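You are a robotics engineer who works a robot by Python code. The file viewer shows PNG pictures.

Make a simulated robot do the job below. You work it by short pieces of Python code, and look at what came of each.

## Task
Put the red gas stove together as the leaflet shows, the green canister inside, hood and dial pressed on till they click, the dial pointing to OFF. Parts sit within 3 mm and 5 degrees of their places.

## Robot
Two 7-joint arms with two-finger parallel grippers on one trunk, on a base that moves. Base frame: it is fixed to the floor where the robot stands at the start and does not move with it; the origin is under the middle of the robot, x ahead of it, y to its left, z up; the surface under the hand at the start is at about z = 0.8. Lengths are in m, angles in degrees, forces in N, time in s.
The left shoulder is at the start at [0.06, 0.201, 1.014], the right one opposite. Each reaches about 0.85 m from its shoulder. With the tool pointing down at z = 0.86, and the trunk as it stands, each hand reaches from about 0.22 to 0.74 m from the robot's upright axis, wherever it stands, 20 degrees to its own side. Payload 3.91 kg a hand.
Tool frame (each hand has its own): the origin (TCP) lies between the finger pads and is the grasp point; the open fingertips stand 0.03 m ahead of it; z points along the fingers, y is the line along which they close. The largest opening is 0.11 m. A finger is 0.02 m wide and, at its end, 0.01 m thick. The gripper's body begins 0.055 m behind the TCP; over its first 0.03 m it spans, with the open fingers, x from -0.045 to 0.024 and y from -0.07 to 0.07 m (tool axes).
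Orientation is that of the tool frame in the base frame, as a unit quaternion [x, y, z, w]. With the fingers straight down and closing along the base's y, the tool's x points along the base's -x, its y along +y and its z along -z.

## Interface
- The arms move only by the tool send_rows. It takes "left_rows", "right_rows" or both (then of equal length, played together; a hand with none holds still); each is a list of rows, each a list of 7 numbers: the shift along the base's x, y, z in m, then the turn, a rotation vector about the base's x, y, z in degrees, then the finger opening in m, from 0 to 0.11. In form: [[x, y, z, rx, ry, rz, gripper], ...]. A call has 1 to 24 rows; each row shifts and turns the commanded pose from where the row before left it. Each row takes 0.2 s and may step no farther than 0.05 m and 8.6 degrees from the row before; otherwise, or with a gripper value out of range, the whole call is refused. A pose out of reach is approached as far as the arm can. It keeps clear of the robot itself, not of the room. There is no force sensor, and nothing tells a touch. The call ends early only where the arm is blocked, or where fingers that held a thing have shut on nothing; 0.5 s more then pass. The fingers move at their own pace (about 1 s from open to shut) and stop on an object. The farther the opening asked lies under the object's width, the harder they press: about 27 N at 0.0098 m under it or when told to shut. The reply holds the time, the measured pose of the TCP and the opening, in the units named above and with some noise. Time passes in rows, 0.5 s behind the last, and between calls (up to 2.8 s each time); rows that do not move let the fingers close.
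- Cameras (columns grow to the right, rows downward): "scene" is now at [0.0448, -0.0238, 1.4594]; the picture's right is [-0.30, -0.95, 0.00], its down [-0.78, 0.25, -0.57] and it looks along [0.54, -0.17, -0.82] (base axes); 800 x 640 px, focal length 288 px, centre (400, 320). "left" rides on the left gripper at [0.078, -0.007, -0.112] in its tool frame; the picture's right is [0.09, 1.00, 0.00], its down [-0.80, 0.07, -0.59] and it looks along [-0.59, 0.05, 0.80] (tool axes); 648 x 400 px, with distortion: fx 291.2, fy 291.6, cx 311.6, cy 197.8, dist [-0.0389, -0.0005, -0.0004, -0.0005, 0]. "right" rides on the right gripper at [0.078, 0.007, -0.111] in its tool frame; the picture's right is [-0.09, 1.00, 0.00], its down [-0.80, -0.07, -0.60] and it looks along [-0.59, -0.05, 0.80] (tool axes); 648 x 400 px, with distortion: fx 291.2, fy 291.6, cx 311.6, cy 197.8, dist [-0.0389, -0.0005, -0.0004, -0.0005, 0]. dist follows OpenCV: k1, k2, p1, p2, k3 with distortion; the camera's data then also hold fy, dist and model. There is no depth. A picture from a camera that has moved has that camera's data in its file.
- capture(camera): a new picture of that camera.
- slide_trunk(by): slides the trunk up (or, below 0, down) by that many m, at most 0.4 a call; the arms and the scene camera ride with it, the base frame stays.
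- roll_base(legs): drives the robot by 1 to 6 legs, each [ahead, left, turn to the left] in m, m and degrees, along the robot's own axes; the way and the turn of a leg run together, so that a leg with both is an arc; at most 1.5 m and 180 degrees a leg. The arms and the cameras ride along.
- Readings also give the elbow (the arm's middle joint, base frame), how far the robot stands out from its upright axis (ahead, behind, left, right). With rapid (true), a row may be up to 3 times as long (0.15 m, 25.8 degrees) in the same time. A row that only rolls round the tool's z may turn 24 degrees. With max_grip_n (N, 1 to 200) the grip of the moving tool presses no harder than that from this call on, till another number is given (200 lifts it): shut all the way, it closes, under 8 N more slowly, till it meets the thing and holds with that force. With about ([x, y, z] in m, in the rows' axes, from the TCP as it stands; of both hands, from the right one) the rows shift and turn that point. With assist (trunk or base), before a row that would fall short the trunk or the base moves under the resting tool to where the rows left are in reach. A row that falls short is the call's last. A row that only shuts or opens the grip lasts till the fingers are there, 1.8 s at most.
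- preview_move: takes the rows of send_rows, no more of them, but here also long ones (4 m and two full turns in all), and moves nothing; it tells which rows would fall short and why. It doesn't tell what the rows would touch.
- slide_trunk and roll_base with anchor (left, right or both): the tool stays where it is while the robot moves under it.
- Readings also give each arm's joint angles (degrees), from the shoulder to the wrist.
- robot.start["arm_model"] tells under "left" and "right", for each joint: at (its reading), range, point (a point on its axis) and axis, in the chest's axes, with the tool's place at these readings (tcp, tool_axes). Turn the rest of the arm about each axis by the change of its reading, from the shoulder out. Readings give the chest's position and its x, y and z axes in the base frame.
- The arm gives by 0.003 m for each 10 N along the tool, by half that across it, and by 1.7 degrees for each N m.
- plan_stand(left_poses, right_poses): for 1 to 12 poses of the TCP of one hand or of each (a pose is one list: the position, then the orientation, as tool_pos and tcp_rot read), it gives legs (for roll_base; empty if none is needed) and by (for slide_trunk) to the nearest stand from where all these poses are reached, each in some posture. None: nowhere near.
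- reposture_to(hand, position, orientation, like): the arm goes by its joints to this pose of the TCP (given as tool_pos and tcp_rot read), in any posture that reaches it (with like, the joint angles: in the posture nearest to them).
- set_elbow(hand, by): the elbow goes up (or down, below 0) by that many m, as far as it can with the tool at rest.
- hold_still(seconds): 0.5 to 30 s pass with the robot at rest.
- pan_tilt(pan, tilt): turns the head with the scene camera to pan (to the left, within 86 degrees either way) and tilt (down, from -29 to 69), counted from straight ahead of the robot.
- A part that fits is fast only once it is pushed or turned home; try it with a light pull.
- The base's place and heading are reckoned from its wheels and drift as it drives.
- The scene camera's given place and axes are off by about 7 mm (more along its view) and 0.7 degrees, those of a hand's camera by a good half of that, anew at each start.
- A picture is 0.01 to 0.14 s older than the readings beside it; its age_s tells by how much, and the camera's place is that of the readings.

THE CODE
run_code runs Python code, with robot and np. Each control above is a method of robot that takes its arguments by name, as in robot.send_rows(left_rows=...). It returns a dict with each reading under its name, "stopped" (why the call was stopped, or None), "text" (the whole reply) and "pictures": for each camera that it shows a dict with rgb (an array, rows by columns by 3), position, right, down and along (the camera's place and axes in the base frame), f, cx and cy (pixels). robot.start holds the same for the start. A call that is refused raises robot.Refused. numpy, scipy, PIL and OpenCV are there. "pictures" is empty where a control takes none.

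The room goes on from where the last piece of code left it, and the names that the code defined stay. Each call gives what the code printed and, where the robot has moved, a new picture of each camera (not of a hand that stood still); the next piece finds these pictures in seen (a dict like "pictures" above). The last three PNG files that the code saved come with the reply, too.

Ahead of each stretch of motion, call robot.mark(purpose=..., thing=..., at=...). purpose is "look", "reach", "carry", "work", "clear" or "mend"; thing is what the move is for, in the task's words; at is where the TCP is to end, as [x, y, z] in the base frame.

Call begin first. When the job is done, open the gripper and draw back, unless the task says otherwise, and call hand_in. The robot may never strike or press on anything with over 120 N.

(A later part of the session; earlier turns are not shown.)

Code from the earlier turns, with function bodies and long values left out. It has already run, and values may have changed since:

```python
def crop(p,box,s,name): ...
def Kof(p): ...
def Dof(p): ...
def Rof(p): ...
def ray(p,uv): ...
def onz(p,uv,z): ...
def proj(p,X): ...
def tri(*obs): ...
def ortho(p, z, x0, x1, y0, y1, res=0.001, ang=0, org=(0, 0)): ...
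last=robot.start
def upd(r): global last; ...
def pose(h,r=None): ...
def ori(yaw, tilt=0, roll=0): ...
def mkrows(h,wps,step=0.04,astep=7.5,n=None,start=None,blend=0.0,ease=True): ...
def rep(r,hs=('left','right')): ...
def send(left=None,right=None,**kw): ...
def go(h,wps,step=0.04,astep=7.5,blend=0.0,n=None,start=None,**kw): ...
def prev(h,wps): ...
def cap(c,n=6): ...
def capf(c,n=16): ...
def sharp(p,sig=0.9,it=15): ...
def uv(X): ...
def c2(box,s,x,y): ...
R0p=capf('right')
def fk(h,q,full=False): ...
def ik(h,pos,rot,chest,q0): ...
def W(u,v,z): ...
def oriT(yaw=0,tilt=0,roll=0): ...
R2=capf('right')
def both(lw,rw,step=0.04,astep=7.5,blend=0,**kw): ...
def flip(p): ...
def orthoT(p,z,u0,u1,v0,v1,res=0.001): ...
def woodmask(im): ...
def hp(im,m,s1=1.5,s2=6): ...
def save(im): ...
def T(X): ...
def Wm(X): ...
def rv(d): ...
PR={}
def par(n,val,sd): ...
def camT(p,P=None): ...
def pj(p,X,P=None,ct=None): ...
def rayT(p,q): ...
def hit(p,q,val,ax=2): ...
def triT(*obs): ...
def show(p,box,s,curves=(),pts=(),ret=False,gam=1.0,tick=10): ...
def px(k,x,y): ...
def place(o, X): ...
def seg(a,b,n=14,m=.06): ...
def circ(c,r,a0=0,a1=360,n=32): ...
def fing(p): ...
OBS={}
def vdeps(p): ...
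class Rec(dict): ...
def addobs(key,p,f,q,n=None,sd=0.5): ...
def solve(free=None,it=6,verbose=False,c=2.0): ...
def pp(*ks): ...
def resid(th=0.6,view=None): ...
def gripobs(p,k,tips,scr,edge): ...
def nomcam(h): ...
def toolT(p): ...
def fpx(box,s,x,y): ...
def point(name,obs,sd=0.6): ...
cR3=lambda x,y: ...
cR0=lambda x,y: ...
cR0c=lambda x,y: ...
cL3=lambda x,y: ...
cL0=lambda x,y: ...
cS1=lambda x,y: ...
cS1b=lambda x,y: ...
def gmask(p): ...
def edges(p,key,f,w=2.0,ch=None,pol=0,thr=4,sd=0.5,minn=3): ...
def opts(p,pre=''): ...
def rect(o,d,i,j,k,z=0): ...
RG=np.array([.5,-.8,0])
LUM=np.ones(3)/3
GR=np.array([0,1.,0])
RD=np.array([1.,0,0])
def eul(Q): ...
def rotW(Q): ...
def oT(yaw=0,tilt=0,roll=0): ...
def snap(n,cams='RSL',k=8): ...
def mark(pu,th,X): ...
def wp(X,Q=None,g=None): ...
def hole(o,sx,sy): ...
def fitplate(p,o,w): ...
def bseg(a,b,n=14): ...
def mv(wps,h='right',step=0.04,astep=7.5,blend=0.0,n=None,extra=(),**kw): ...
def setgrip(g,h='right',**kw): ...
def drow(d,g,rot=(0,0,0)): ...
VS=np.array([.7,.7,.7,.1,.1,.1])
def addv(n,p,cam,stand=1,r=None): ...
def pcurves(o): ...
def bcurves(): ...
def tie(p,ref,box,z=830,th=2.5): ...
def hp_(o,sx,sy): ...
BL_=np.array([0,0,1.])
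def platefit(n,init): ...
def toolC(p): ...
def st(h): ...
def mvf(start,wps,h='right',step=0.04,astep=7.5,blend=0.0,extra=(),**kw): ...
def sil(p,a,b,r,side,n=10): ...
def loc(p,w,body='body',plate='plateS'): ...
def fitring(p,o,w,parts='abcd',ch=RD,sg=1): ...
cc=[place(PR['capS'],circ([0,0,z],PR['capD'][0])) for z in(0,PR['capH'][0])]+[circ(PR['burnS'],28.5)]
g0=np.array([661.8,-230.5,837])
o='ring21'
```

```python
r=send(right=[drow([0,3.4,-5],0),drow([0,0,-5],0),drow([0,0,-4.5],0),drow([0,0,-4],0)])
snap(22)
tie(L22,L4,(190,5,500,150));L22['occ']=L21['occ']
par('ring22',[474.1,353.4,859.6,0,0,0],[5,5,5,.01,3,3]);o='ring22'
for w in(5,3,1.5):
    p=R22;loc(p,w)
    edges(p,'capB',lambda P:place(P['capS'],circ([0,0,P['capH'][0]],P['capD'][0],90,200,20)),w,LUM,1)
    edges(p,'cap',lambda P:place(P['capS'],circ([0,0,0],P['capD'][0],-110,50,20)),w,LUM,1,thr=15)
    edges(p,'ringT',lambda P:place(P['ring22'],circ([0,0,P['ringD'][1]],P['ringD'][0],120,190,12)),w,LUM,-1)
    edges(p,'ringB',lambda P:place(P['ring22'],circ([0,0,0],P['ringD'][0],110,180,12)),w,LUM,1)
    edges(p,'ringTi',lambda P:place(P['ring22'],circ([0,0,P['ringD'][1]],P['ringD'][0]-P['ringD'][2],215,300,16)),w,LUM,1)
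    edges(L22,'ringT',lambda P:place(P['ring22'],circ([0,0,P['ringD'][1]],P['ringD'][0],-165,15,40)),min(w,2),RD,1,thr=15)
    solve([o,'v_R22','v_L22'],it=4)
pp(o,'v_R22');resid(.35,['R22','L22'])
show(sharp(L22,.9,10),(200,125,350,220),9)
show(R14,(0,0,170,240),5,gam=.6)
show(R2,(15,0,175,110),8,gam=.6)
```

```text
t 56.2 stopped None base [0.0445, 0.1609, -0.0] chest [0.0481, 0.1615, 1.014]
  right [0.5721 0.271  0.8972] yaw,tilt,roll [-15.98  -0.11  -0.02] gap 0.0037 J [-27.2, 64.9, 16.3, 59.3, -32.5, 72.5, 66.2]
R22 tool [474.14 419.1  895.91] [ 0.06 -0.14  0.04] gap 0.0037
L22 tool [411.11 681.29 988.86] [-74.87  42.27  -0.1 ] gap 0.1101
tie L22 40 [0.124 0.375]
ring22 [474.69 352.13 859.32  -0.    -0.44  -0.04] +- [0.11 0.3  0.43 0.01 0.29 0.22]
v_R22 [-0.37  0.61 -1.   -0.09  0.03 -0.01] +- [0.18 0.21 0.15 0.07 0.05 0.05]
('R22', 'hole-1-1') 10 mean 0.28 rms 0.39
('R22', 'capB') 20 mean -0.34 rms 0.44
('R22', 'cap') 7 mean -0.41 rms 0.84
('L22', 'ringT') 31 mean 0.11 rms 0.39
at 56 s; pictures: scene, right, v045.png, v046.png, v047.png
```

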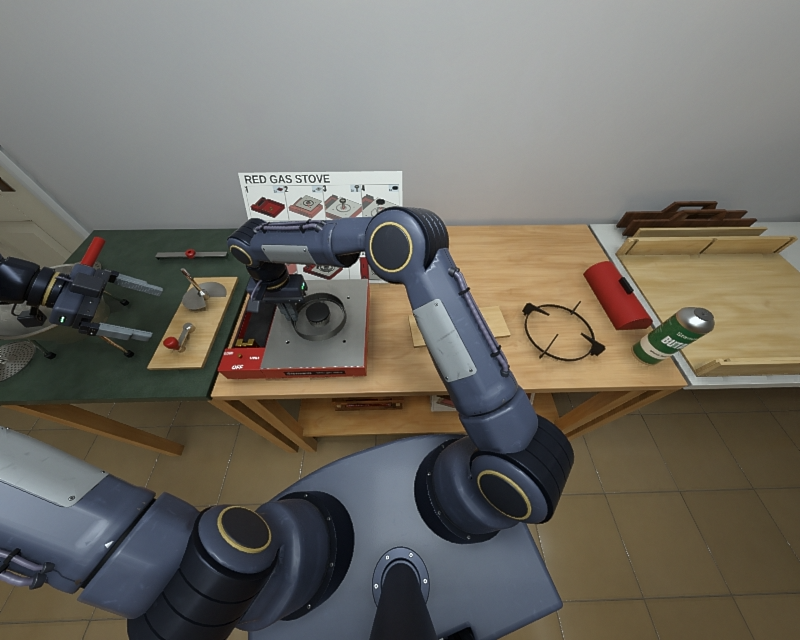

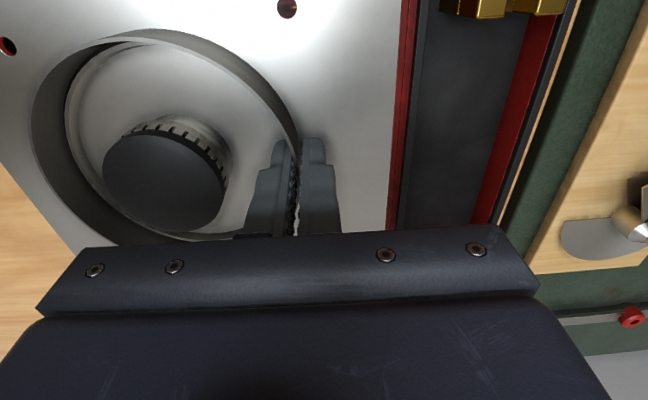

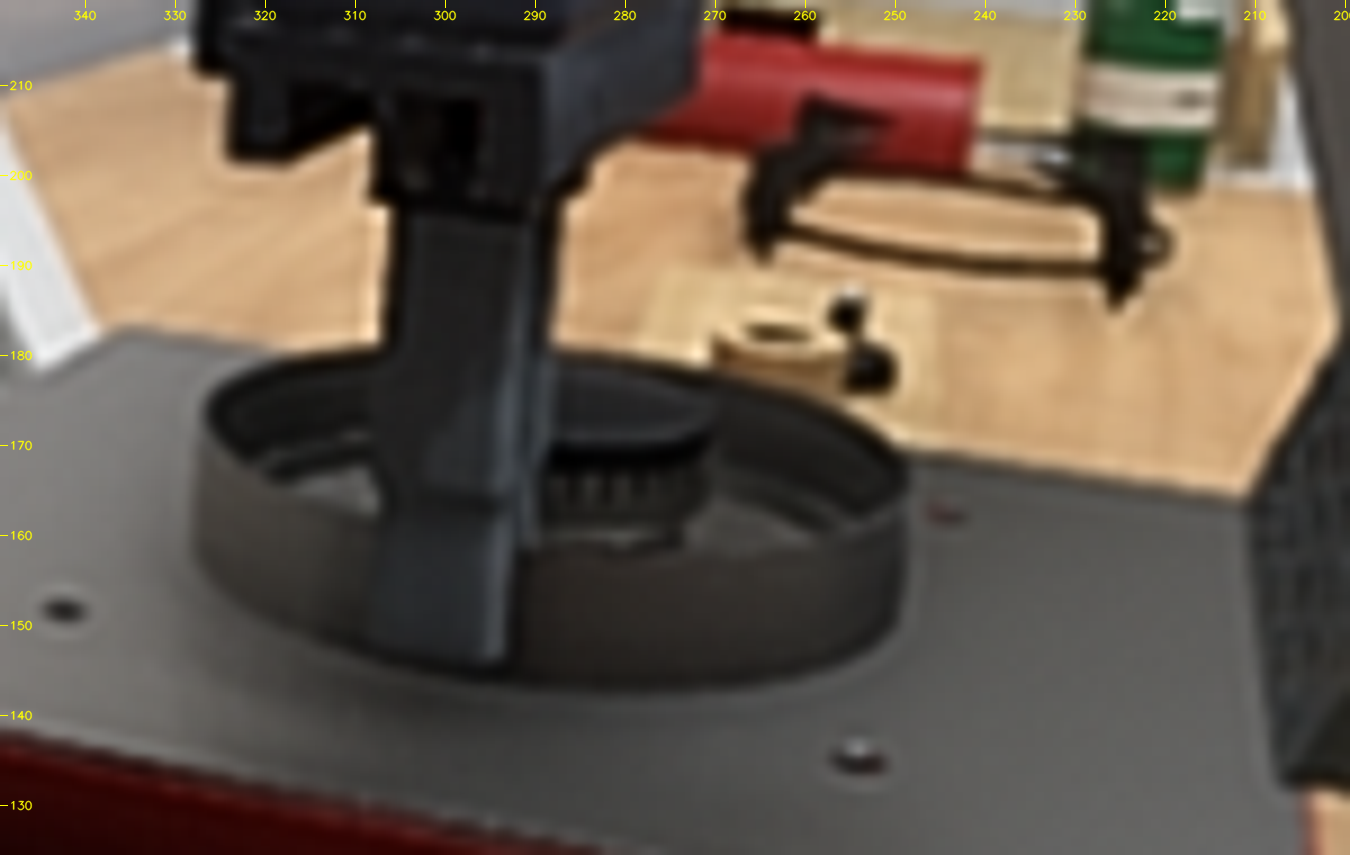

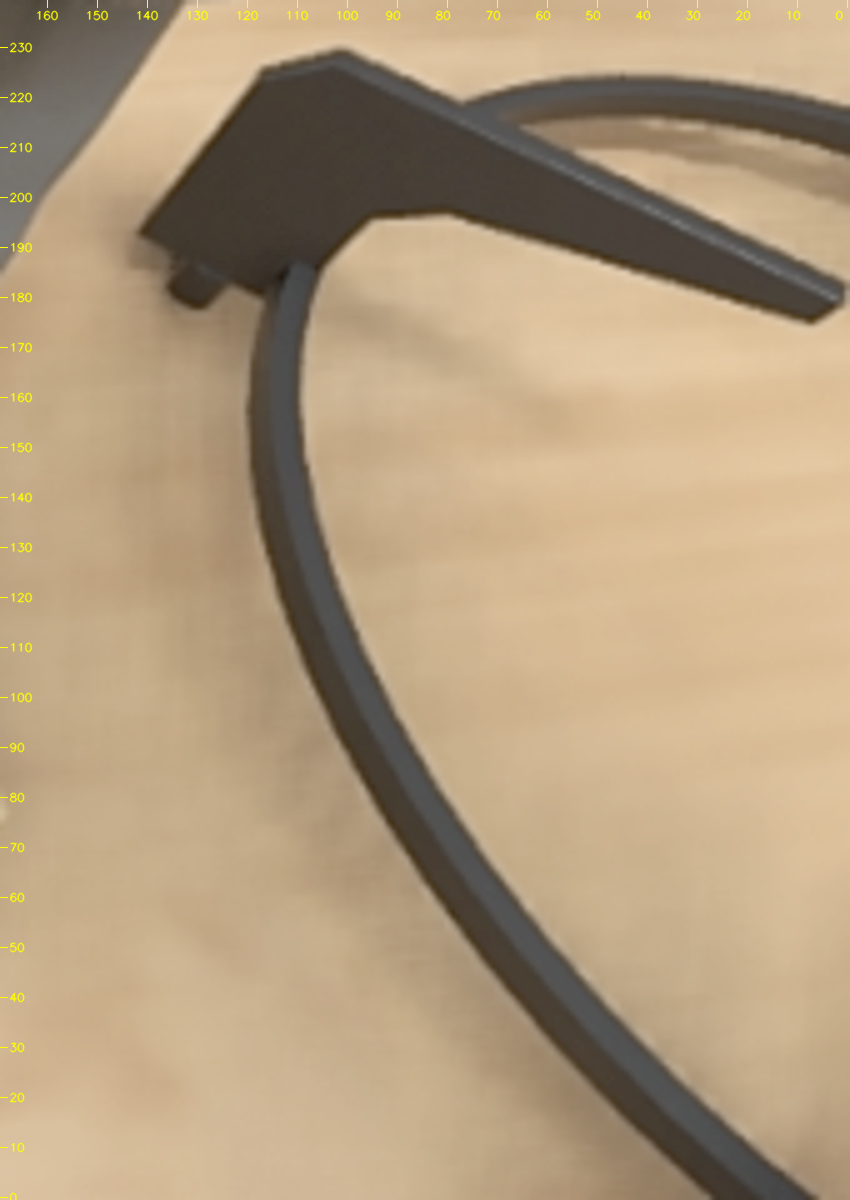

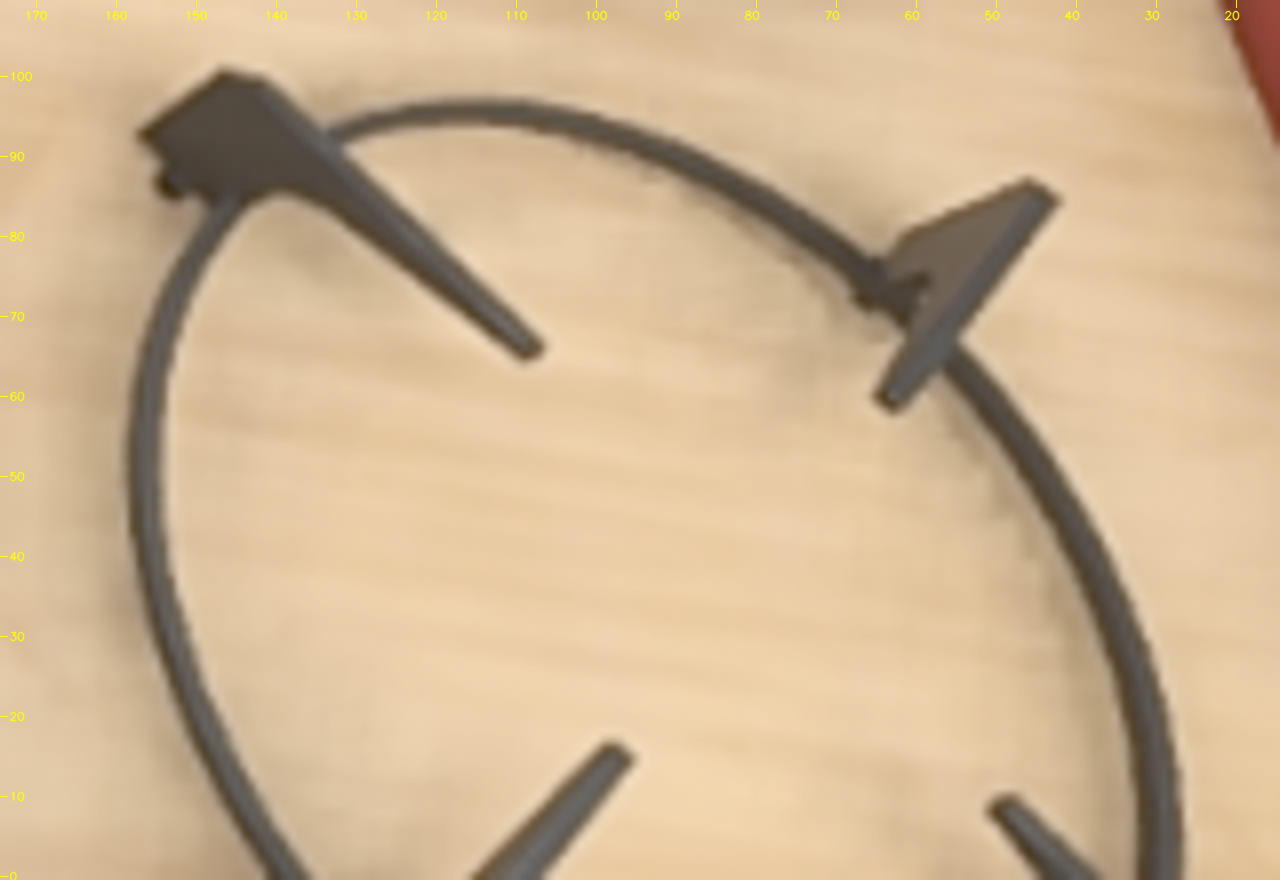

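```python
tA=triT(px(47,538,345),cR0c(298,664),px(5,1040,626),cS1b(254,492),px(46,843,292));tB=triT(px(47,898,405),cR0c(514,698),px(5,1199,624),cS1b(415,490))
tC=triT(px(47,625,754),cR0c(299,897),px(5,1101,764),cS1b(294,630));tD=triT(px(47,1003,800),cR0c(535,934),px(5,1268,759),cS1b(463,625))
for t in(tA,tB,tC,tD):print(t)
c=(tA[0]+tB[0]+tC[0]+tD[0])/4;print(c,[ (round(np.linalg.norm((t[0]-c)[:2]),1),round(np.degrees(np.arctan2(*(t[0]-c)[1::-1])),1)) for t in(tA,tB,tC,tD)])
oA=triT(px(46,343,52),px(47,262,80),cR0c(160,498));print(oA)
d=(oA[0]-c)[:2];d/=np.linalg.norm(d);ang=np.degrees(np.arctan2(d[1],d[0]));print(ang);nrm=np.array([-d[1],d[0],0])
for n,q in dict(tipT=(838,303),tipB=(813,323),knee=(447,212),knee2=(370,217),inB=(268,300),outB=(139,232),outT=(265,80),top=(337,65),peg=(190,297),pegT=(205,272)).items():
    o_,dd=rayT(*px(46,*q));X=o_+dd*(((c+nrm*(0 if 'peg' in n else 1.75))-o_)@nrm)/(dd@nrm);print(n,round((X-c)[:2]@d,1),round(X[2],1))
```

```text
(array([ 487.4, -237.8,  849.8]), [array([-0.3, -0.9]), array([0.1, 0.4]), array([0.1, 0. ]), array([-0.1,  0.1]), array([0.1, 0.2])])
(array([ 488.8, -298. ,  849.4]), [array([ 0.2, -0.2]), array([-0.3, -0.1]), array([-0. , -0.3]), array([-0.3, -0.2])])
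(array([ 427.6, -240.8,  848.4]), [array([-0.2,  0.2]), array([-0. , -0.1]), array([-0.1, -0. ]), array([-0.2,  0.2])])
(array([ 430.7, -301.9,  846. ]), [array([-0.2, -0.1]), array([-0.4, -0. ]), array([-0.7, -0.1]), array([-0.5,  0.1])])
[ 458.625 -269.625  848.4  ] [(np.float64(42.9), np.float64(47.9)), (np.float64(41.4), np.float64(-43.2)), (np.float64(42.3), np.float64(137.1)), (np.float64(42.7), np.float64(-130.9))]
(array([ 526.4, -196.2,  850.6]), [array([0.3, 0.5]), array([-0.2, -0.4]), array([-0.2, -0.9])])
47.29142030071713
tipT 42.7 849.1
tipB 42.4 845.2
knee 78.5 836.5
knee2 84.5 830.4
inB 86.5 808.8
outB 105.5 809.1
outT 104.9 843.0
top 99.4 849.6
peg 94.1 800.3
pegT 94.9 806.3
at 56 s; pictures: none, as the robot has not moved
```

```python
mark('clear','wind ring',[474,419,940])
r=send(right=[drow([0,0,0],0.024)])
cps=np.array([458.6,-269.6,0]);a=np.radians(-132.5);gp=cps+60*np.array([np.cos(a),np.sin(a),0])+[0,0,867]
mark('reach','pan support',gp)
cs=(np.array([474.3,418.5,896.5]),oT())
r=mvf(cs,[wp([474.3,418.5,945]),wp([470,340,955]),wp([gp[0],gp[1]+30,925],oT(47.5)),wp(gp+[0,0,26])],blend=.5)
snap(23)
show(R23,(110,0,500,245),4,gam=.7)
show(sharp(L23,.9,10),(200,125,350,220),9)
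```

```text
t 56.9 stopped None base [0.0445, 0.1609, -0.0] chest [0.0481, 0.1616, 1.014]
  right [0.5714 0.272  0.8978] yaw,tilt,roll [-16.1    0.34   0.05] gap 0.0237 J [-27.5, 64.8, 16.1, 59.7, -32.7, 72.3, 66.5]
t 62.3 stopped None base [0.0445, 0.1609, -0.0] chest [0.0473, 0.1598, 1.0135]
  right [ 0.3132 -0.4155  0.8935] yaw,tilt,roll [31.1   0.22 -0.06] gap 0.0237 J [57.3, 15.8, -0.3, 96.1, -13.0, 51.6, -82.2]
R23 tool [ 415.7  -313.29  894.72] [47.23  0.3  -0.07] gap 0.0237
L23 tool [410.64 678.67 990.32] [-74.89  42.26  -0.07] gap 0.1101
at 62 s; pictures: scene, right, v048.png, v049.png
```

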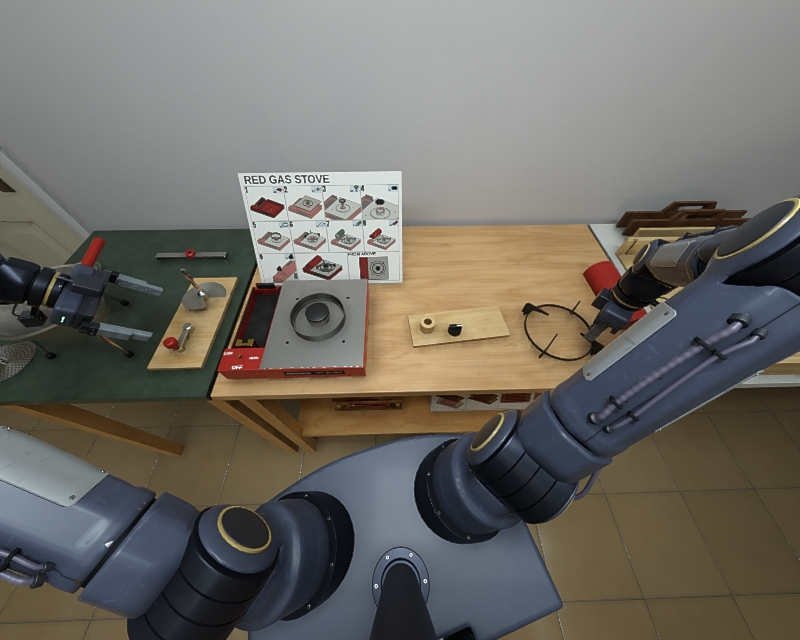

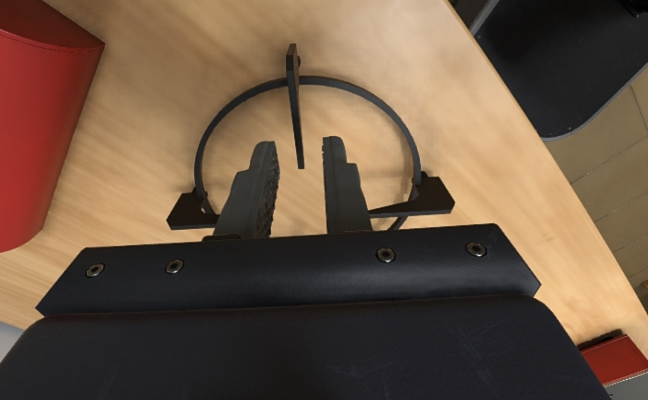

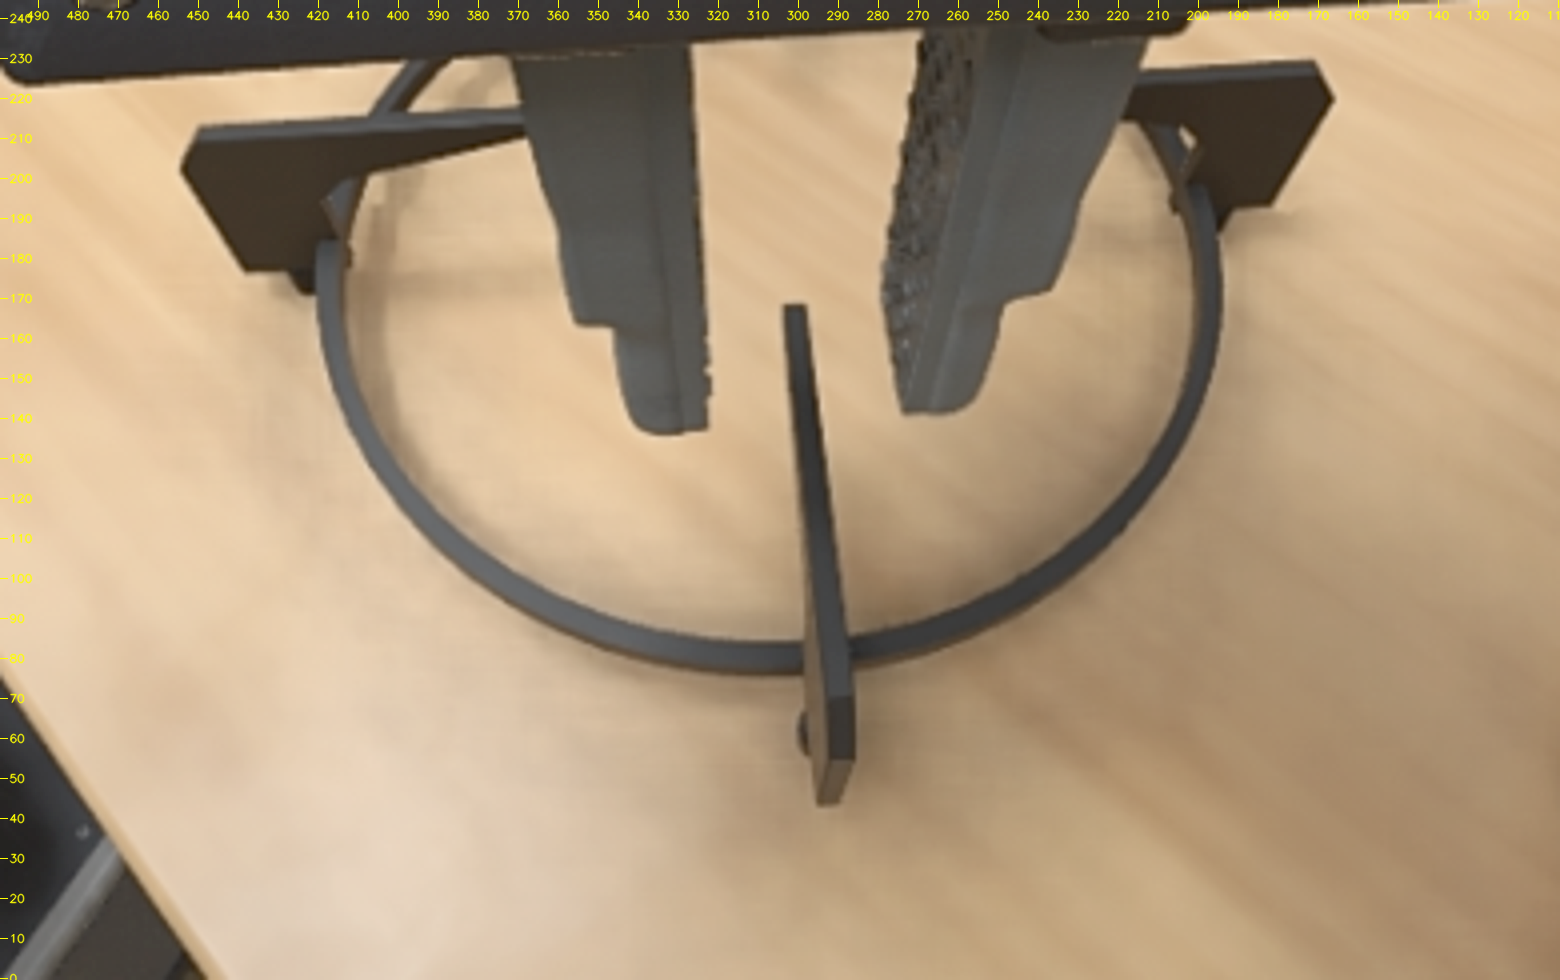

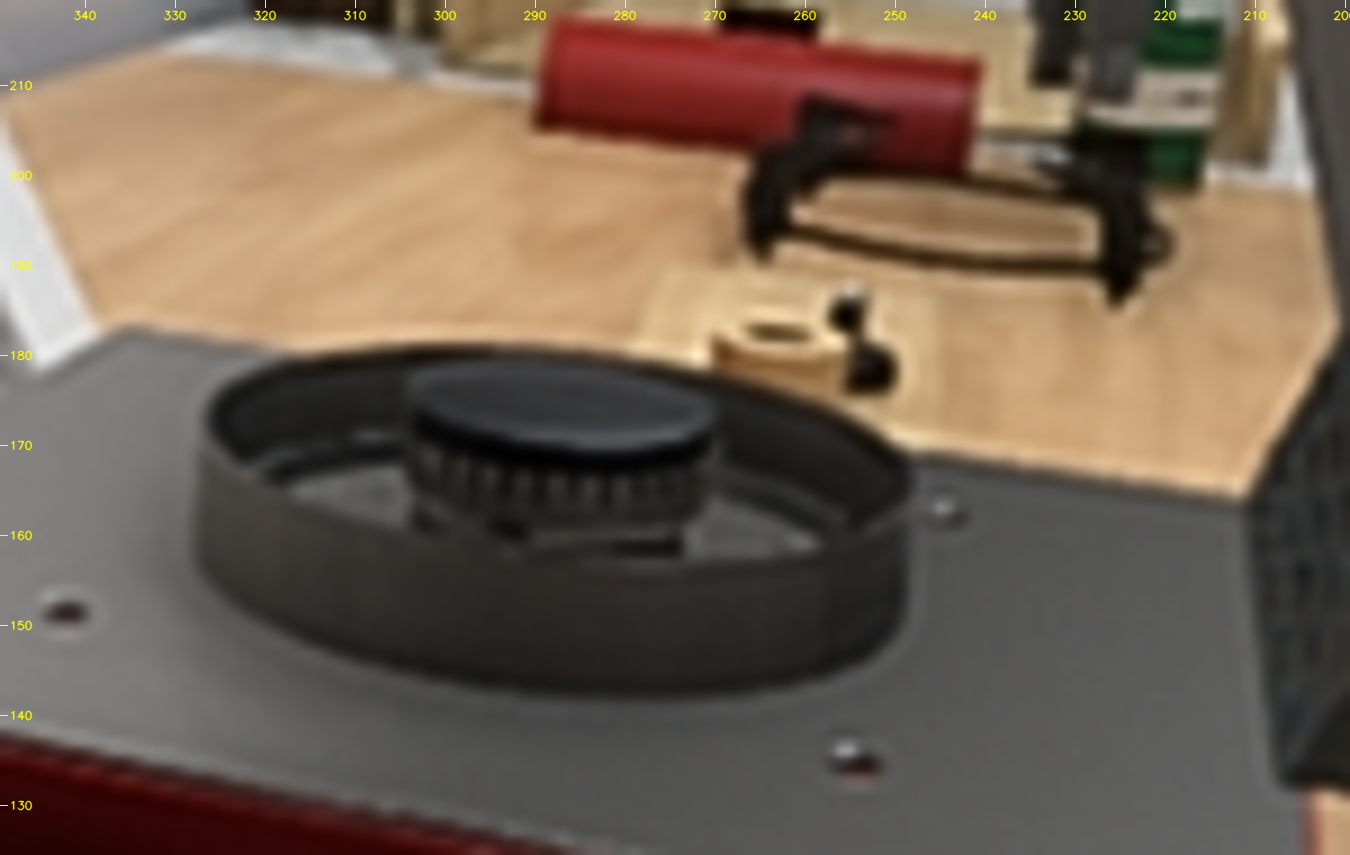

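```python
def sweep(p,key,fs,w,ch=LUM,sides=(1,-1),sg=1,thr=12,sd=.5):
    """fs(P)-> K x N x 3 parallel corner curves; fits the two outline edges (dark thing on bright ground for sg=1)"""
    X=fs(PR);q=np.array([pj(p,x) for x in X]);m=q.mean(0);tg=np.gradient(m,axis=0);n=np.stack([-tg[:,1],tg[:,0]],-1);s=((q-m)*n).sum(-1);I=np.arange(X.shape[1])
    for sd_ in sides:
        k=np.argmax(sd_*s,0);edges(p,key+str(sd_),lambda P,k=k:fs(P)[k,I],w,ch,sd_*sg,thr=thr,sd=sd)
par('ps',[458.6,-269.6,809,47.5],10);par('psD',[41,1.6,105.2,83,88,3,8],[3,.5,2,3,3,4,4])
def fitps(p,o,w,ch=LUM,fins=range(4),arcs=range(4),thr=12,sd=.5):
    for k in fins:
        Z=rv([0,0,90*k]).T
        pl=lambda P,L,Z=Z:np.array([place(P[o],x@Z) for x in L])
        def top(P,pl=pl): zt,t=P['psD'][:2];return pl(P,[seg((44,y,z),(98,y,z),12) for y in(t,-t) for z in(zt,zt-3)])
        def out(P,pl=pl): zt,t,ro=P['psD'][:3];return pl(P,[seg((r_,y,2),(r_,y,32),8) for y in(t,-t) for r_ in(ro,ro-5)])
        def sho(P,pl=pl): zt,t,ro=P['psD'][:3];return pl(P,[seg((100,y,z),(104,y,z),3) for y in(t,-t) for z in(0,5)])
        for nm,f in(('top',top),('out',out),('sho',sho)):
            if nm=='sho' and np.linalg.norm(camT(p)[0]-PR[o][:3])>330: continue
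            X=f(PR);q=np.array([pj(p,x) for x in X]);m=q.mean(0);tg=m[-1]-m[0];n=np.array([-tg[1],tg[0]]);n/=np.linalg.norm(n);dd=(q[0]-q[1]).mean(0)@n
            if nm!='top' and abs(dd)<.7: continue
            sweep(p,'ps%s%d'%(nm,k),f,w,ch,(int(np.sign(dd)),),thr=thr,sd=sd)
    for k in arcs:
        def rg(P,k=k): a,b,z0,z1=P['psD'][3:];return np.array([place(P[o],circ([0,0,z],r_,90*k+12,90*k+78,12)) for r_ in(a,b) for z in(z0,z1)])
        sweep(p,'psr%d'%k,rg,w,ch,thr=thr,sd=sd)
for w in(4,2,1.5):
    for p in(R23,R14,R2,R0p,R9): fitps(p,'ps',w if p in(R23,) or p is R14 else min(w,2),RD) if False else fitps(p,'ps',w if p['name'] in('R23','R14') else min(w,2),RD)
    solve(['ps','psD','v_R23'],it=4)
solve(it=4)
pp('ps','psD','v_R23','m_right');resid(.5,['R23','R14','R2','R0','R9']);print(toolC(R23)[0],eul(toolC(R23)[1]))
def pscurves(o):
    zt,t,ro=PR['psD'][:3];L=[]
    for k in range(4):
        Z=rv([0,0,90*k]).T;L.append(place(PR[o],np.array([[42,0,zt],[99.5,0,zt],[ro,0,zt-7],[ro,0,0],[86,0,0],[85,0,22],[78.5,0,28],[42,0,zt-5],[42,0,zt]])@Z));L.append(place(PR[o],circ([94.8,0,-8],2.5)@Z))
    return L
show(R23,(150,30,470,245),4.8,pscurves('ps'),opts(R23),gam=.7)
```

```text
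ps [ 458.54 -269.86  807.78   46.95] +- [0.48 0.44 0.78 0.06]
psD [ 41.39   1.83 105.63  83.99  87.85   3.8    9.72] +- [0.33 0.09 0.18 0.14 0.15 0.3  0.3 ]
v_R23 [ 0.03  0.41  0.88 -0.01  0.06  0.08] +- [0.48 0.48 0.4  0.09 0.07 0.06]
m_right [ 6.14  0.79  3.29 -0.47  0.09 -0.23] +- [0.19 0.33 0.58 0.05 0.05 0.04]
('R0', 'bo2') 11 mean -0.24 rms 0.58
('R23', 'pssho21') 3 mean 1.10 rms 2.29
('R14', 'pssho0-1') 3 mean 0.27 rms 0.52
[ 416.2342 -312.5724  894.2644] [47.21  0.32  0.03]
at 62 s; pictures: v050.png
```

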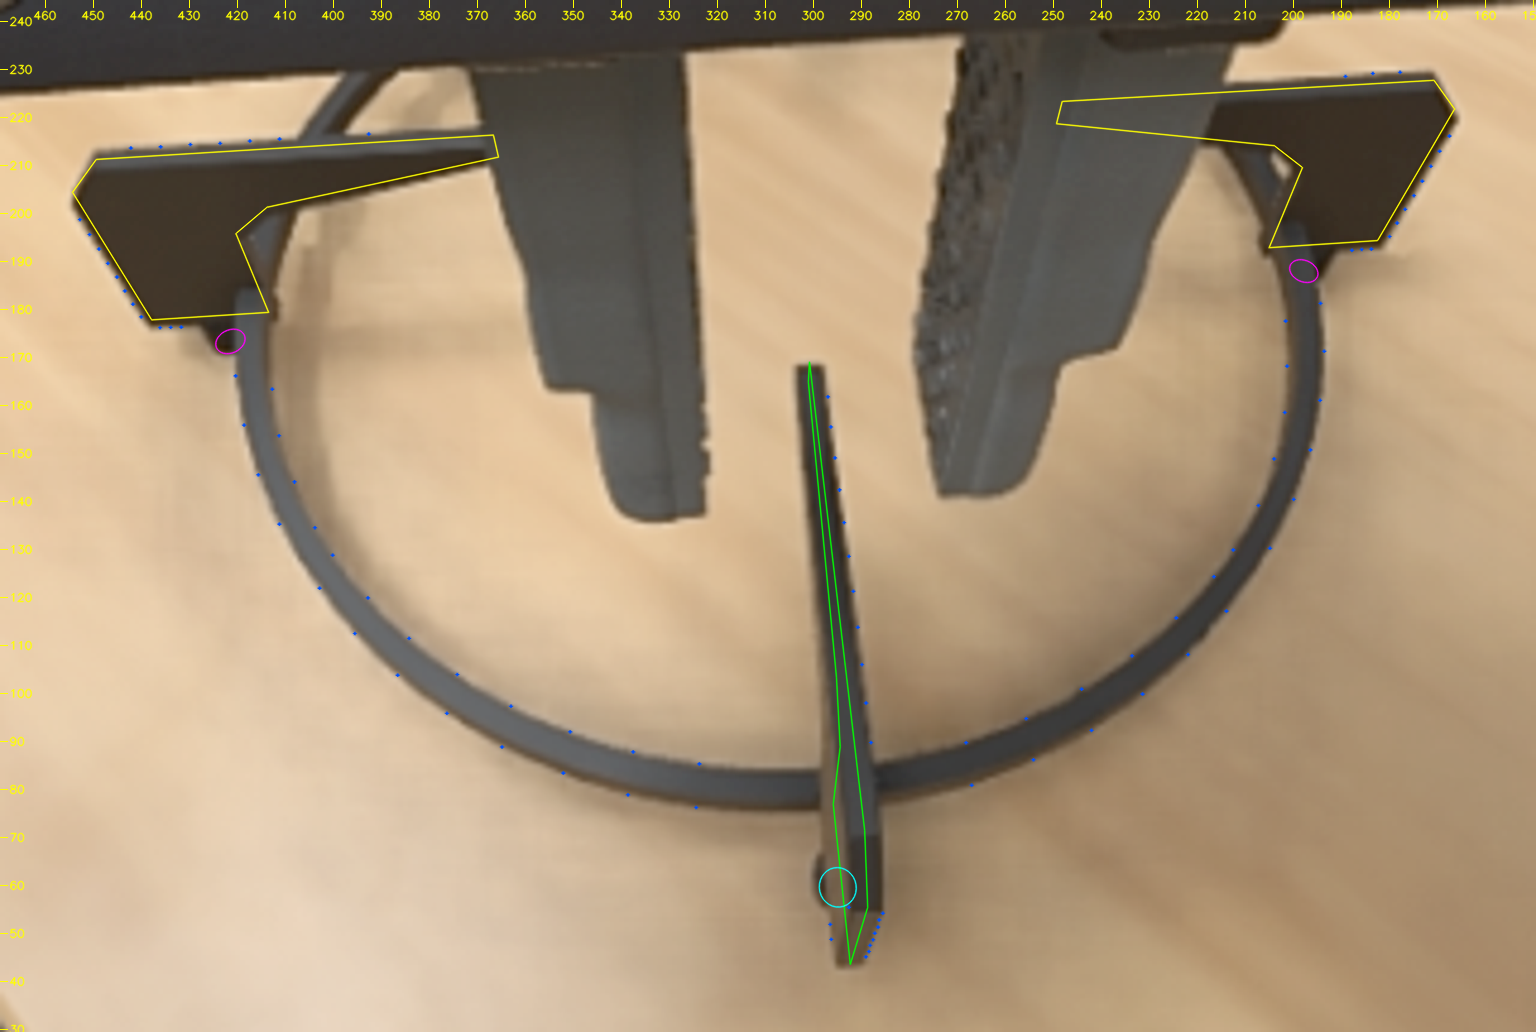

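```python
OBS.pop(('R23','pssho21'),None)
g0=np.array([417.6,-313.7,866.0])
r=mv([wp(g0+[0,0,14],oT(46.95)),wp(g0)],step=0.013,extra=[drow([0,0,0],0)])
print(last['right_finger_gap'])
mark('carry','pan support',[432.1,310.7,917.5])
r=send(right=[drow([0,0,6],0),drow([0,0,16],0),drow([0,0,20],0)])
snap(24,'R')
par('ps24',list(PR['ps']+[0,0,41,0])+[0,0],[10,10,10,5,8,8])
for w in(8,4,2,1.5): fitps(R24,'ps24',w,RD);OBS.pop(('R24','pssho21'),None);solve(['ps24'],it=4)
pp('ps24');resid(.4,['R24'])
```

```text
t 64.0 stopped None base [0.0445, 0.1609, -0.0] chest [0.0471, 0.16, 1.0136]
  right [ 0.3154 -0.4175  0.8664] yaw,tilt,roll [31.1  -0.19  0.17] gap 0.0037 J [57.3, 19.4, -0.9, 96.4, -13.9, 48.0, -81.4]
0.0037
t 65.2 stopped None base [0.0445, 0.1609, -0.0] chest [0.0474, 0.1597, 1.0135]
  right [ 0.3142 -0.4174  0.9081] yaw,tilt,roll [31.1  -0.41  0.23] gap 0.0036 J [56.3, 14.9, -0.5, 94.6, -13.5, 54.4, -81.5]
R24 tool [ 418.68 -312.81  908.21] [47.26 -0.42  0.13] gap 0.0036
ps24 [ 458.79 -269.54  848.81   47.23   -0.32    0.15] +- [0.09 0.08 0.22 0.04 0.22 0.2 ]
at 65 s; pictures: scene, right
```

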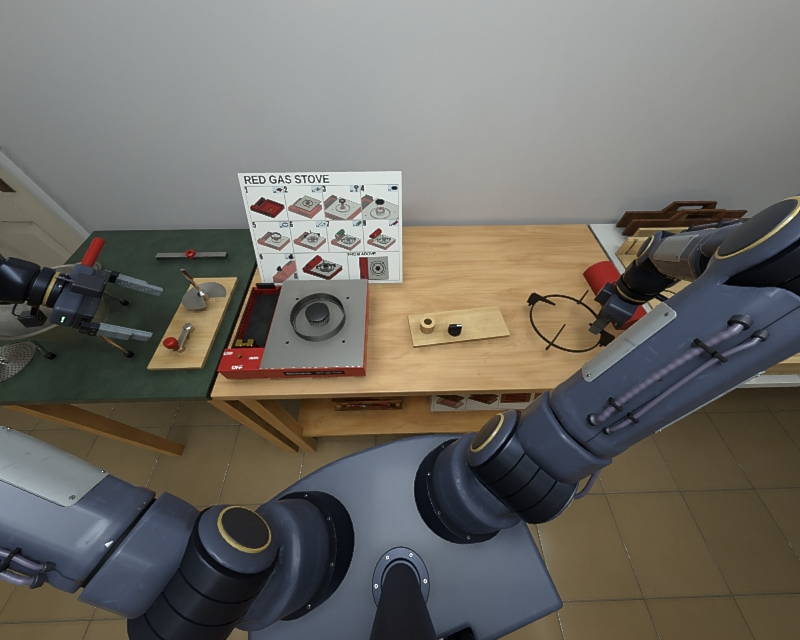

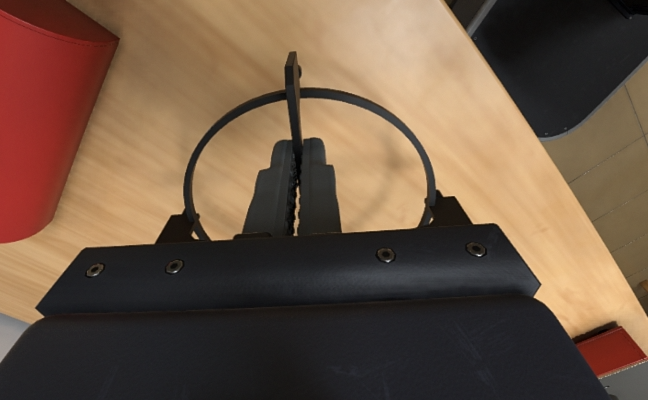

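```python
cs=(g0+[0.5,0.4,42],oT(47.1))
r=mvf(cs,[wp([418,-300,945]),wp([428,80,980]),wp([432.8,310.6,980],oT(45.6,0.4)),wp([432.8,310.6,933])],step=0.035,blend=.5)
snap(25)
tie(L25,L4,(190,5,500,150));tie(S25,S4,(140,170,700,400))
par('ps25',[474.1,353.6,874,45.6,0,0],[10,10,10,5,3,3])
for w in(6,3,2):
    fitps(R25,'ps25',w,BL_);OBS.pop(('R25','pssho21'),None);solve(['ps25'],it=4)
pp('ps25')
hc=[hole('plateS',a,b)(PR) for a in(1,-1) for b in(1,-1)]
show(R25,(140,30,490,250),4.4,gam=.7)
show(sharp(L25,.9,10),(215,115,365,215),10)
```

```text
t 70.6 stopped None base [0.0445, 0.1609, -0.0] chest [0.0481, 0.1618, 1.0135]
  right [0.5042 0.1749 0.9312] yaw,tilt,roll [29.43 -0.11  0.03] gap 0.0036 J [-14.2, 46.2, 27.0, 88.2, -38.6, 67.7, 27.2]
R25 tool [435.18 310.42 930.77] [45.52 -0.09  0.1 ] gap 0.0036
L25 tool [410.03 680.52 988.74] [-74.83  42.18  -0.02] gap 0.1101
tie L25 45 [0.1264 0.4435]
tie S25 108 [ 0.048  -0.0247]
ps25 [476.69 352.79 871.57  45.53  -0.04   0.09] +- [0.1  0.08 0.22 0.05 0.21 0.23]
at 71 s; pictures: scene, right, v051.png, v052.png
```

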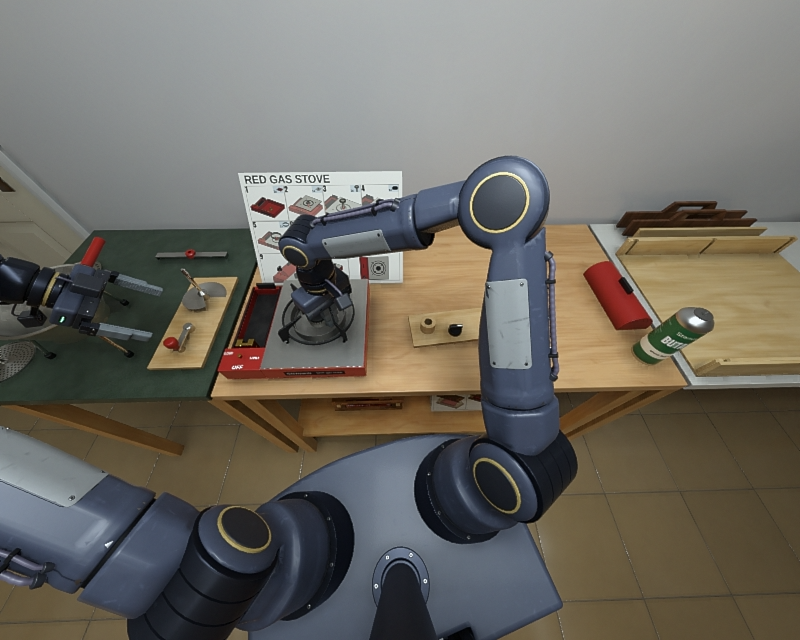

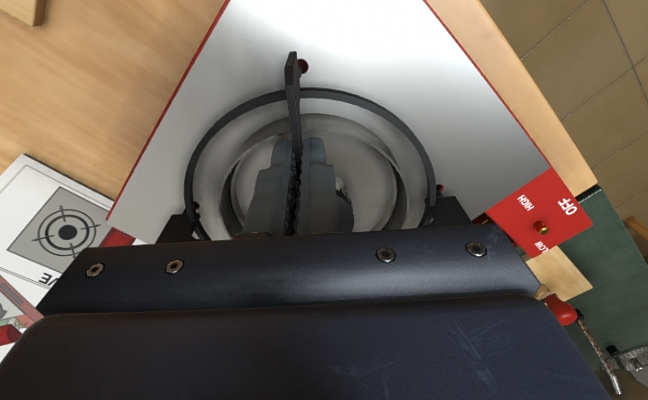

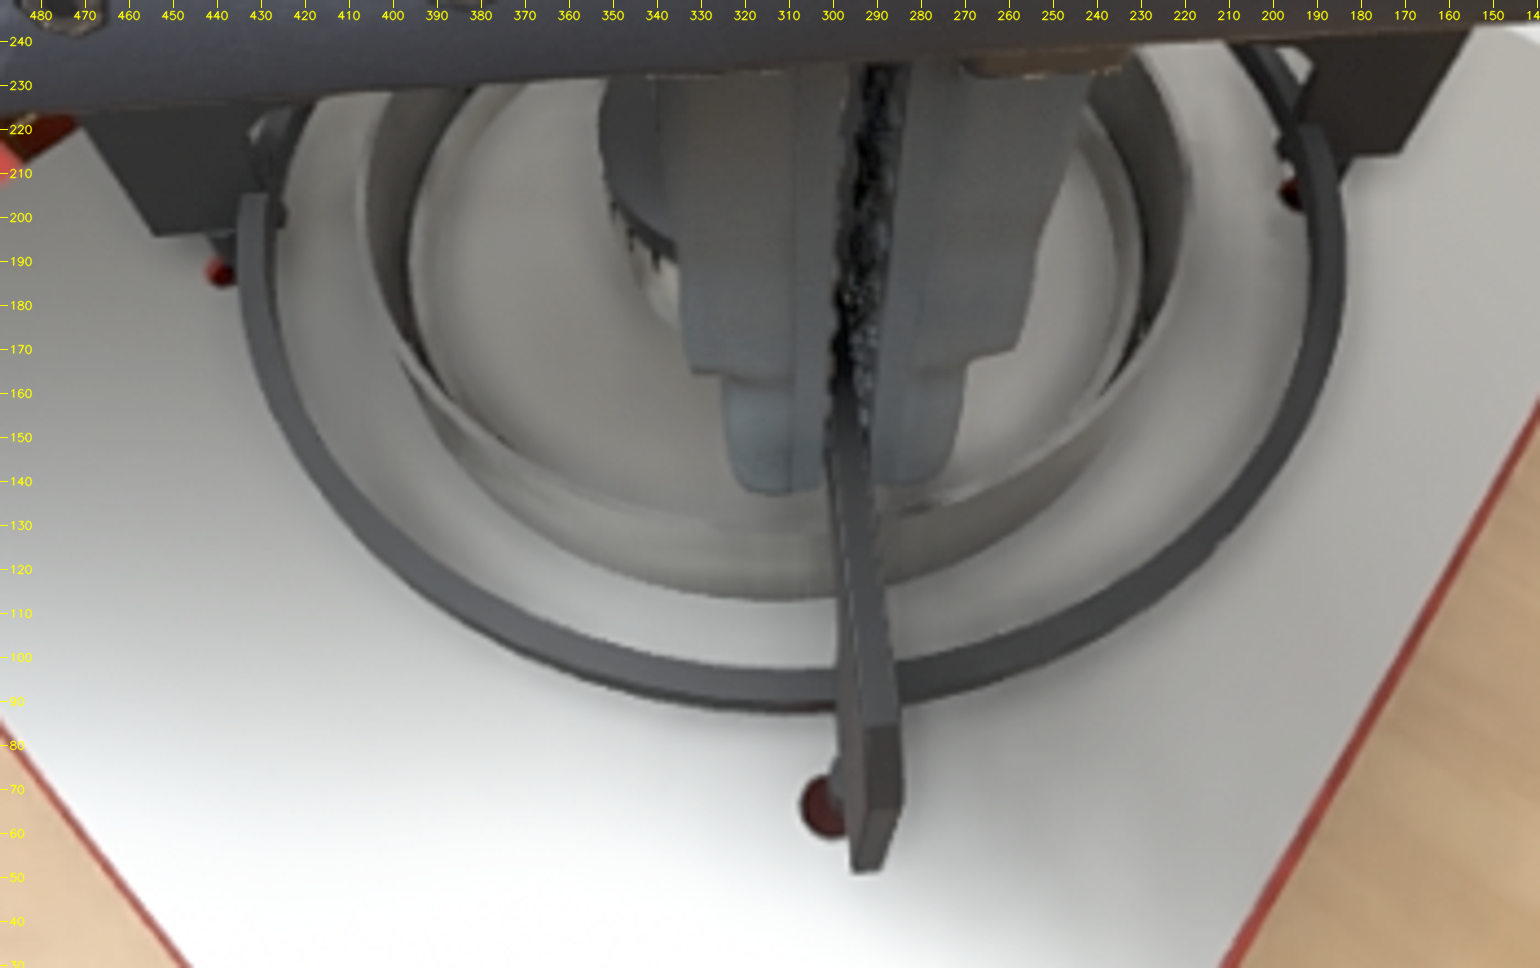

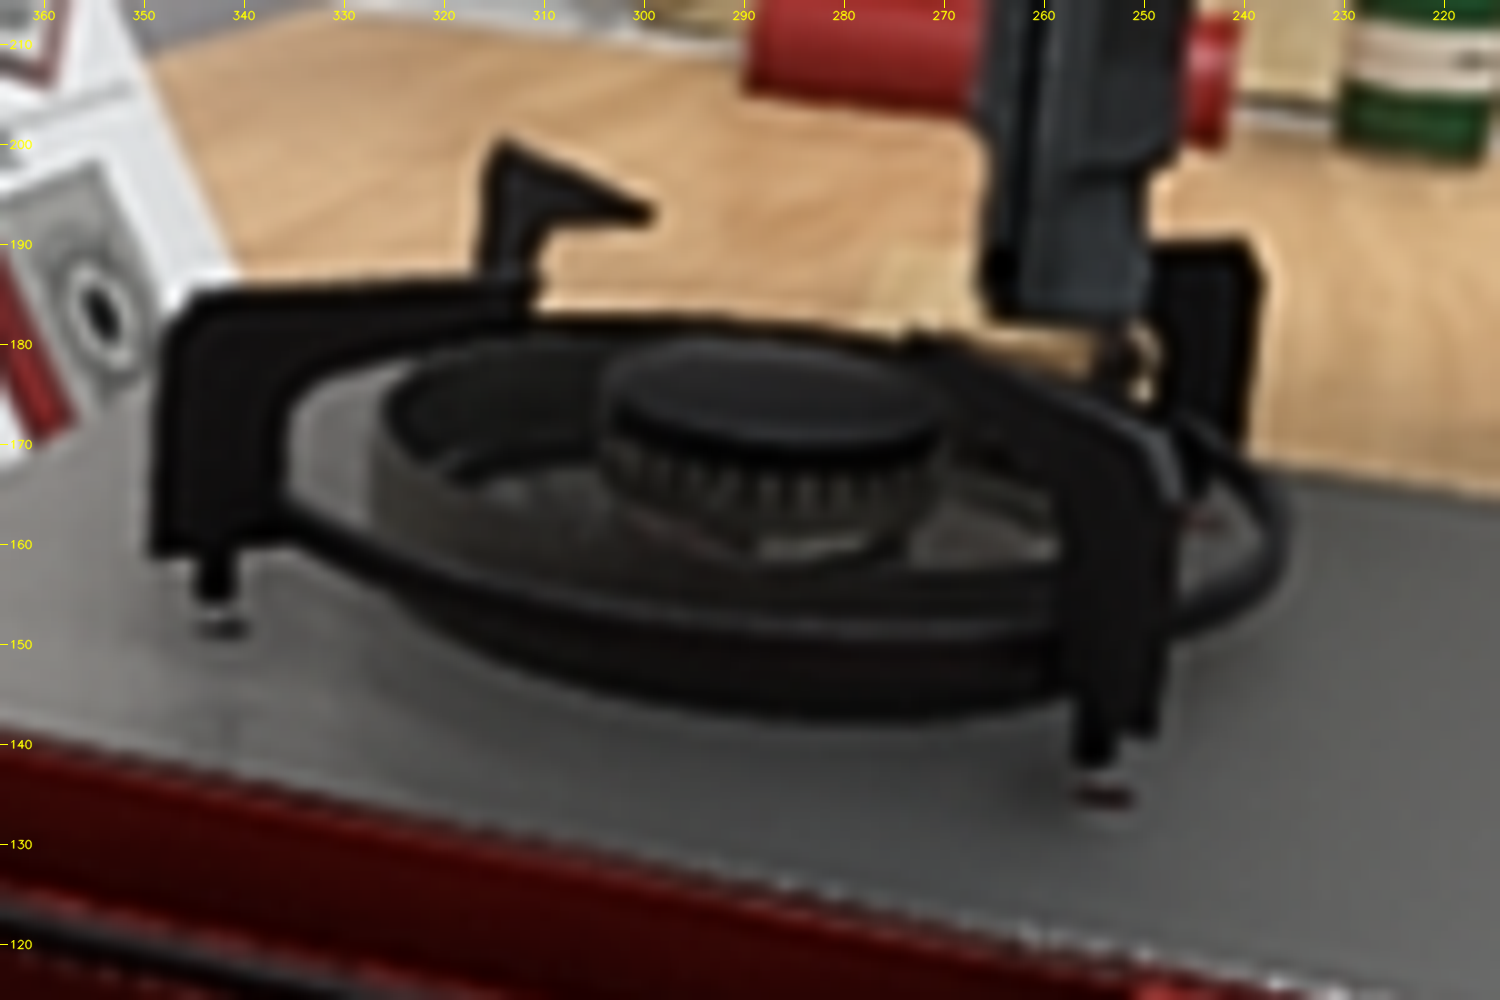

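```python
def harc(o,sx,sy,a0,a1): return lambda P:place(P[o],circ(np.array([sx,sy,0])*P['plateD'][2],P['holeR'][0],a0,a1,9))
def peg(o,k,z): return lambda P:place(P[o],np.array([[P['plateD'][2]*np.sqrt(2),0,z]])@rv([0,0,90*k]).T)
for k,q,f in[('pg0',(215,580),peg('ps25',0,-4.5)),('pg1',(1093,745),peg('ps25',1,-4.5)),('h11',(222,628),hp_('plateS',1,1)),('h-11',(1103,797),hp_('plateS',-1,1))]:
    addobs(k,L25,f,px(52,*q)[1],np.array([[1.,0]]) if k[0]=='p' else None,sd=.25)
def loc45(p,w):
    for k in(0,3):edges(p,'pl%d'%k,rect('plateS','plateD',0,1,k),w,BL_,-1,thr=15)
    edges(p,'out3',rect('body','bodyD',0,1,3),min(w,1.5),GR,1,thr=25,sd=1.5)
    edges(p,'conF',bseg(lambda P:(-P['bodyD'][0],208,0),lambda P:(-P['bodyD'][0],125,0),12),w,GR,1)
    edges(p,'conL',lambda P:place(P['body'],seg((-P['bodyD'][5]-18,P['bodyD'][4],0),(-P['bodyD'][0],P['bodyD'][4],0),8)),w,RG,-1)
for w in(4,2,1.5):
    p=R25;loc45(p,w)
    edges(p,'ha',harc('plateS',-1,-1,80,230),w,BL_,1,thr=10,sd=.3);edges(p,'hb',harc('plateS',-1,1,130,240),w,BL_,1,thr=10,sd=.4);edges(p,'hc',harc('plateS',1,-1,100,210),w,BL_,1,thr=10,sd=.4)
    fitps(R25,'ps25',w,BL_);OBS.pop(('R25','pssho21'),None);fitps(L25,'ps25',1.5,RD,fins=(0,3),arcs=(),sd=.8)
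    solve(['ps25','v_R25','v_L25'],it=4)
pp('ps25','plateS','v_R25')
solve(it=4)
pp('ps25','plateS','v_R25','body');resid(.4,['R25','L25'])
```

```text
ps25 [476.4  352.12 871.1   45.69   0.08   0.16] +- [0.1  0.1  0.21 0.05 0.17 0.18]
plateS [474.09 353.56 859.45   0.59] +- [0.35 0.26 0.57 0.06]
v_R25 [-1.09 -0.69 -0.04  0.03  0.2  -0.05] +- [0.18 0.3  0.11 0.08 0.04 0.03]
ps25 [476.21 352.16 871.39  45.66   0.05   0.11] +- [0.31 0.28 0.59 0.07 0.18 0.2 ]
plateS [473.9  353.58 859.87   0.55] +- [0.3  0.25 0.52 0.05]
v_R25 [-0.74 -0.56  0.05  0.04  0.15 -0.07] +- [0.33 0.36 0.26 0.08 0.06 0.05]
body [473.11 352.5  856.78   0.46] +- [0.33 0.25 0.59 0.06]
('R25', 'conF') 12 mean 0.08 rms 0.51
at 71 s; pictures: none, as the robot has not moved
```

```python
r=send(right=[drow([-2.35,1.45,-1.2],0,[0,0,-0.1]),drow([0,0,-1.5],0),drow([0,0,-3],0),drow([0,0,-3],0),drow([0,0,-3.3],0)])
snap(26)
tie(L26,L4,(190,5,500,150))
par('ps26',[473.9,353.6,860,45.6,0,0],[10,10,10,5,3,3])
for w in(5,3,1.5):
    loc45(R26,w);fitps(R26,'ps26',w,BL_);OBS.pop(('R26','pssho21'),None);fitps(L26,'ps26',min(w,2),RD,fins=(0,3),arcs=(),sd=.8)
    solve(['ps26','v_R26','v_L26'],it=4)
pp('ps26','plateS','v_R26');resid(.4,['R26','L26'])
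show(sharp(L26,.9,10),(215,115,365,215),10)
```

```text
t 71.9 stopped None base [0.0445, 0.1609, -0.0] chest [0.0482, 0.1618, 1.0135]
  right [0.5028 0.1782 0.9205] yaw,tilt,roll [29.43 -0.11  0.03] gap 0.0036 J [-14.5, 47.1, 26.5, 88.8, -39.1, 66.3, 27.9]
R26 tool [433.56 313.06 920.45] [45.5  -0.04  0.02] gap 0.0036
L26 tool [410.03 680.52 988.64] [-74.83  42.17  -0.02] gap 0.1101
tie L26 41 [0.065  0.4484]
ps26 [473.89 354.2  861.26  45.64  -0.06   0.11] +- [0.13 0.14 0.29 0.06 0.19 0.19]
plateS [473.9  353.58 859.87   0.55] +- [0.3  0.25 0.52 0.05]
v_R26 [-0.58 -1.1  -0.67  0.07  0.14 -0.08] +- [0.28 0.4  0.19 0.08 0.06 0.06]
('R26', 'conF') 11 mean 0.06 rms 0.58
('L26', 'pstop01') 12 mean 0.11 rms 0.48
at 72 s; pictures: scene, right, v053.png
```

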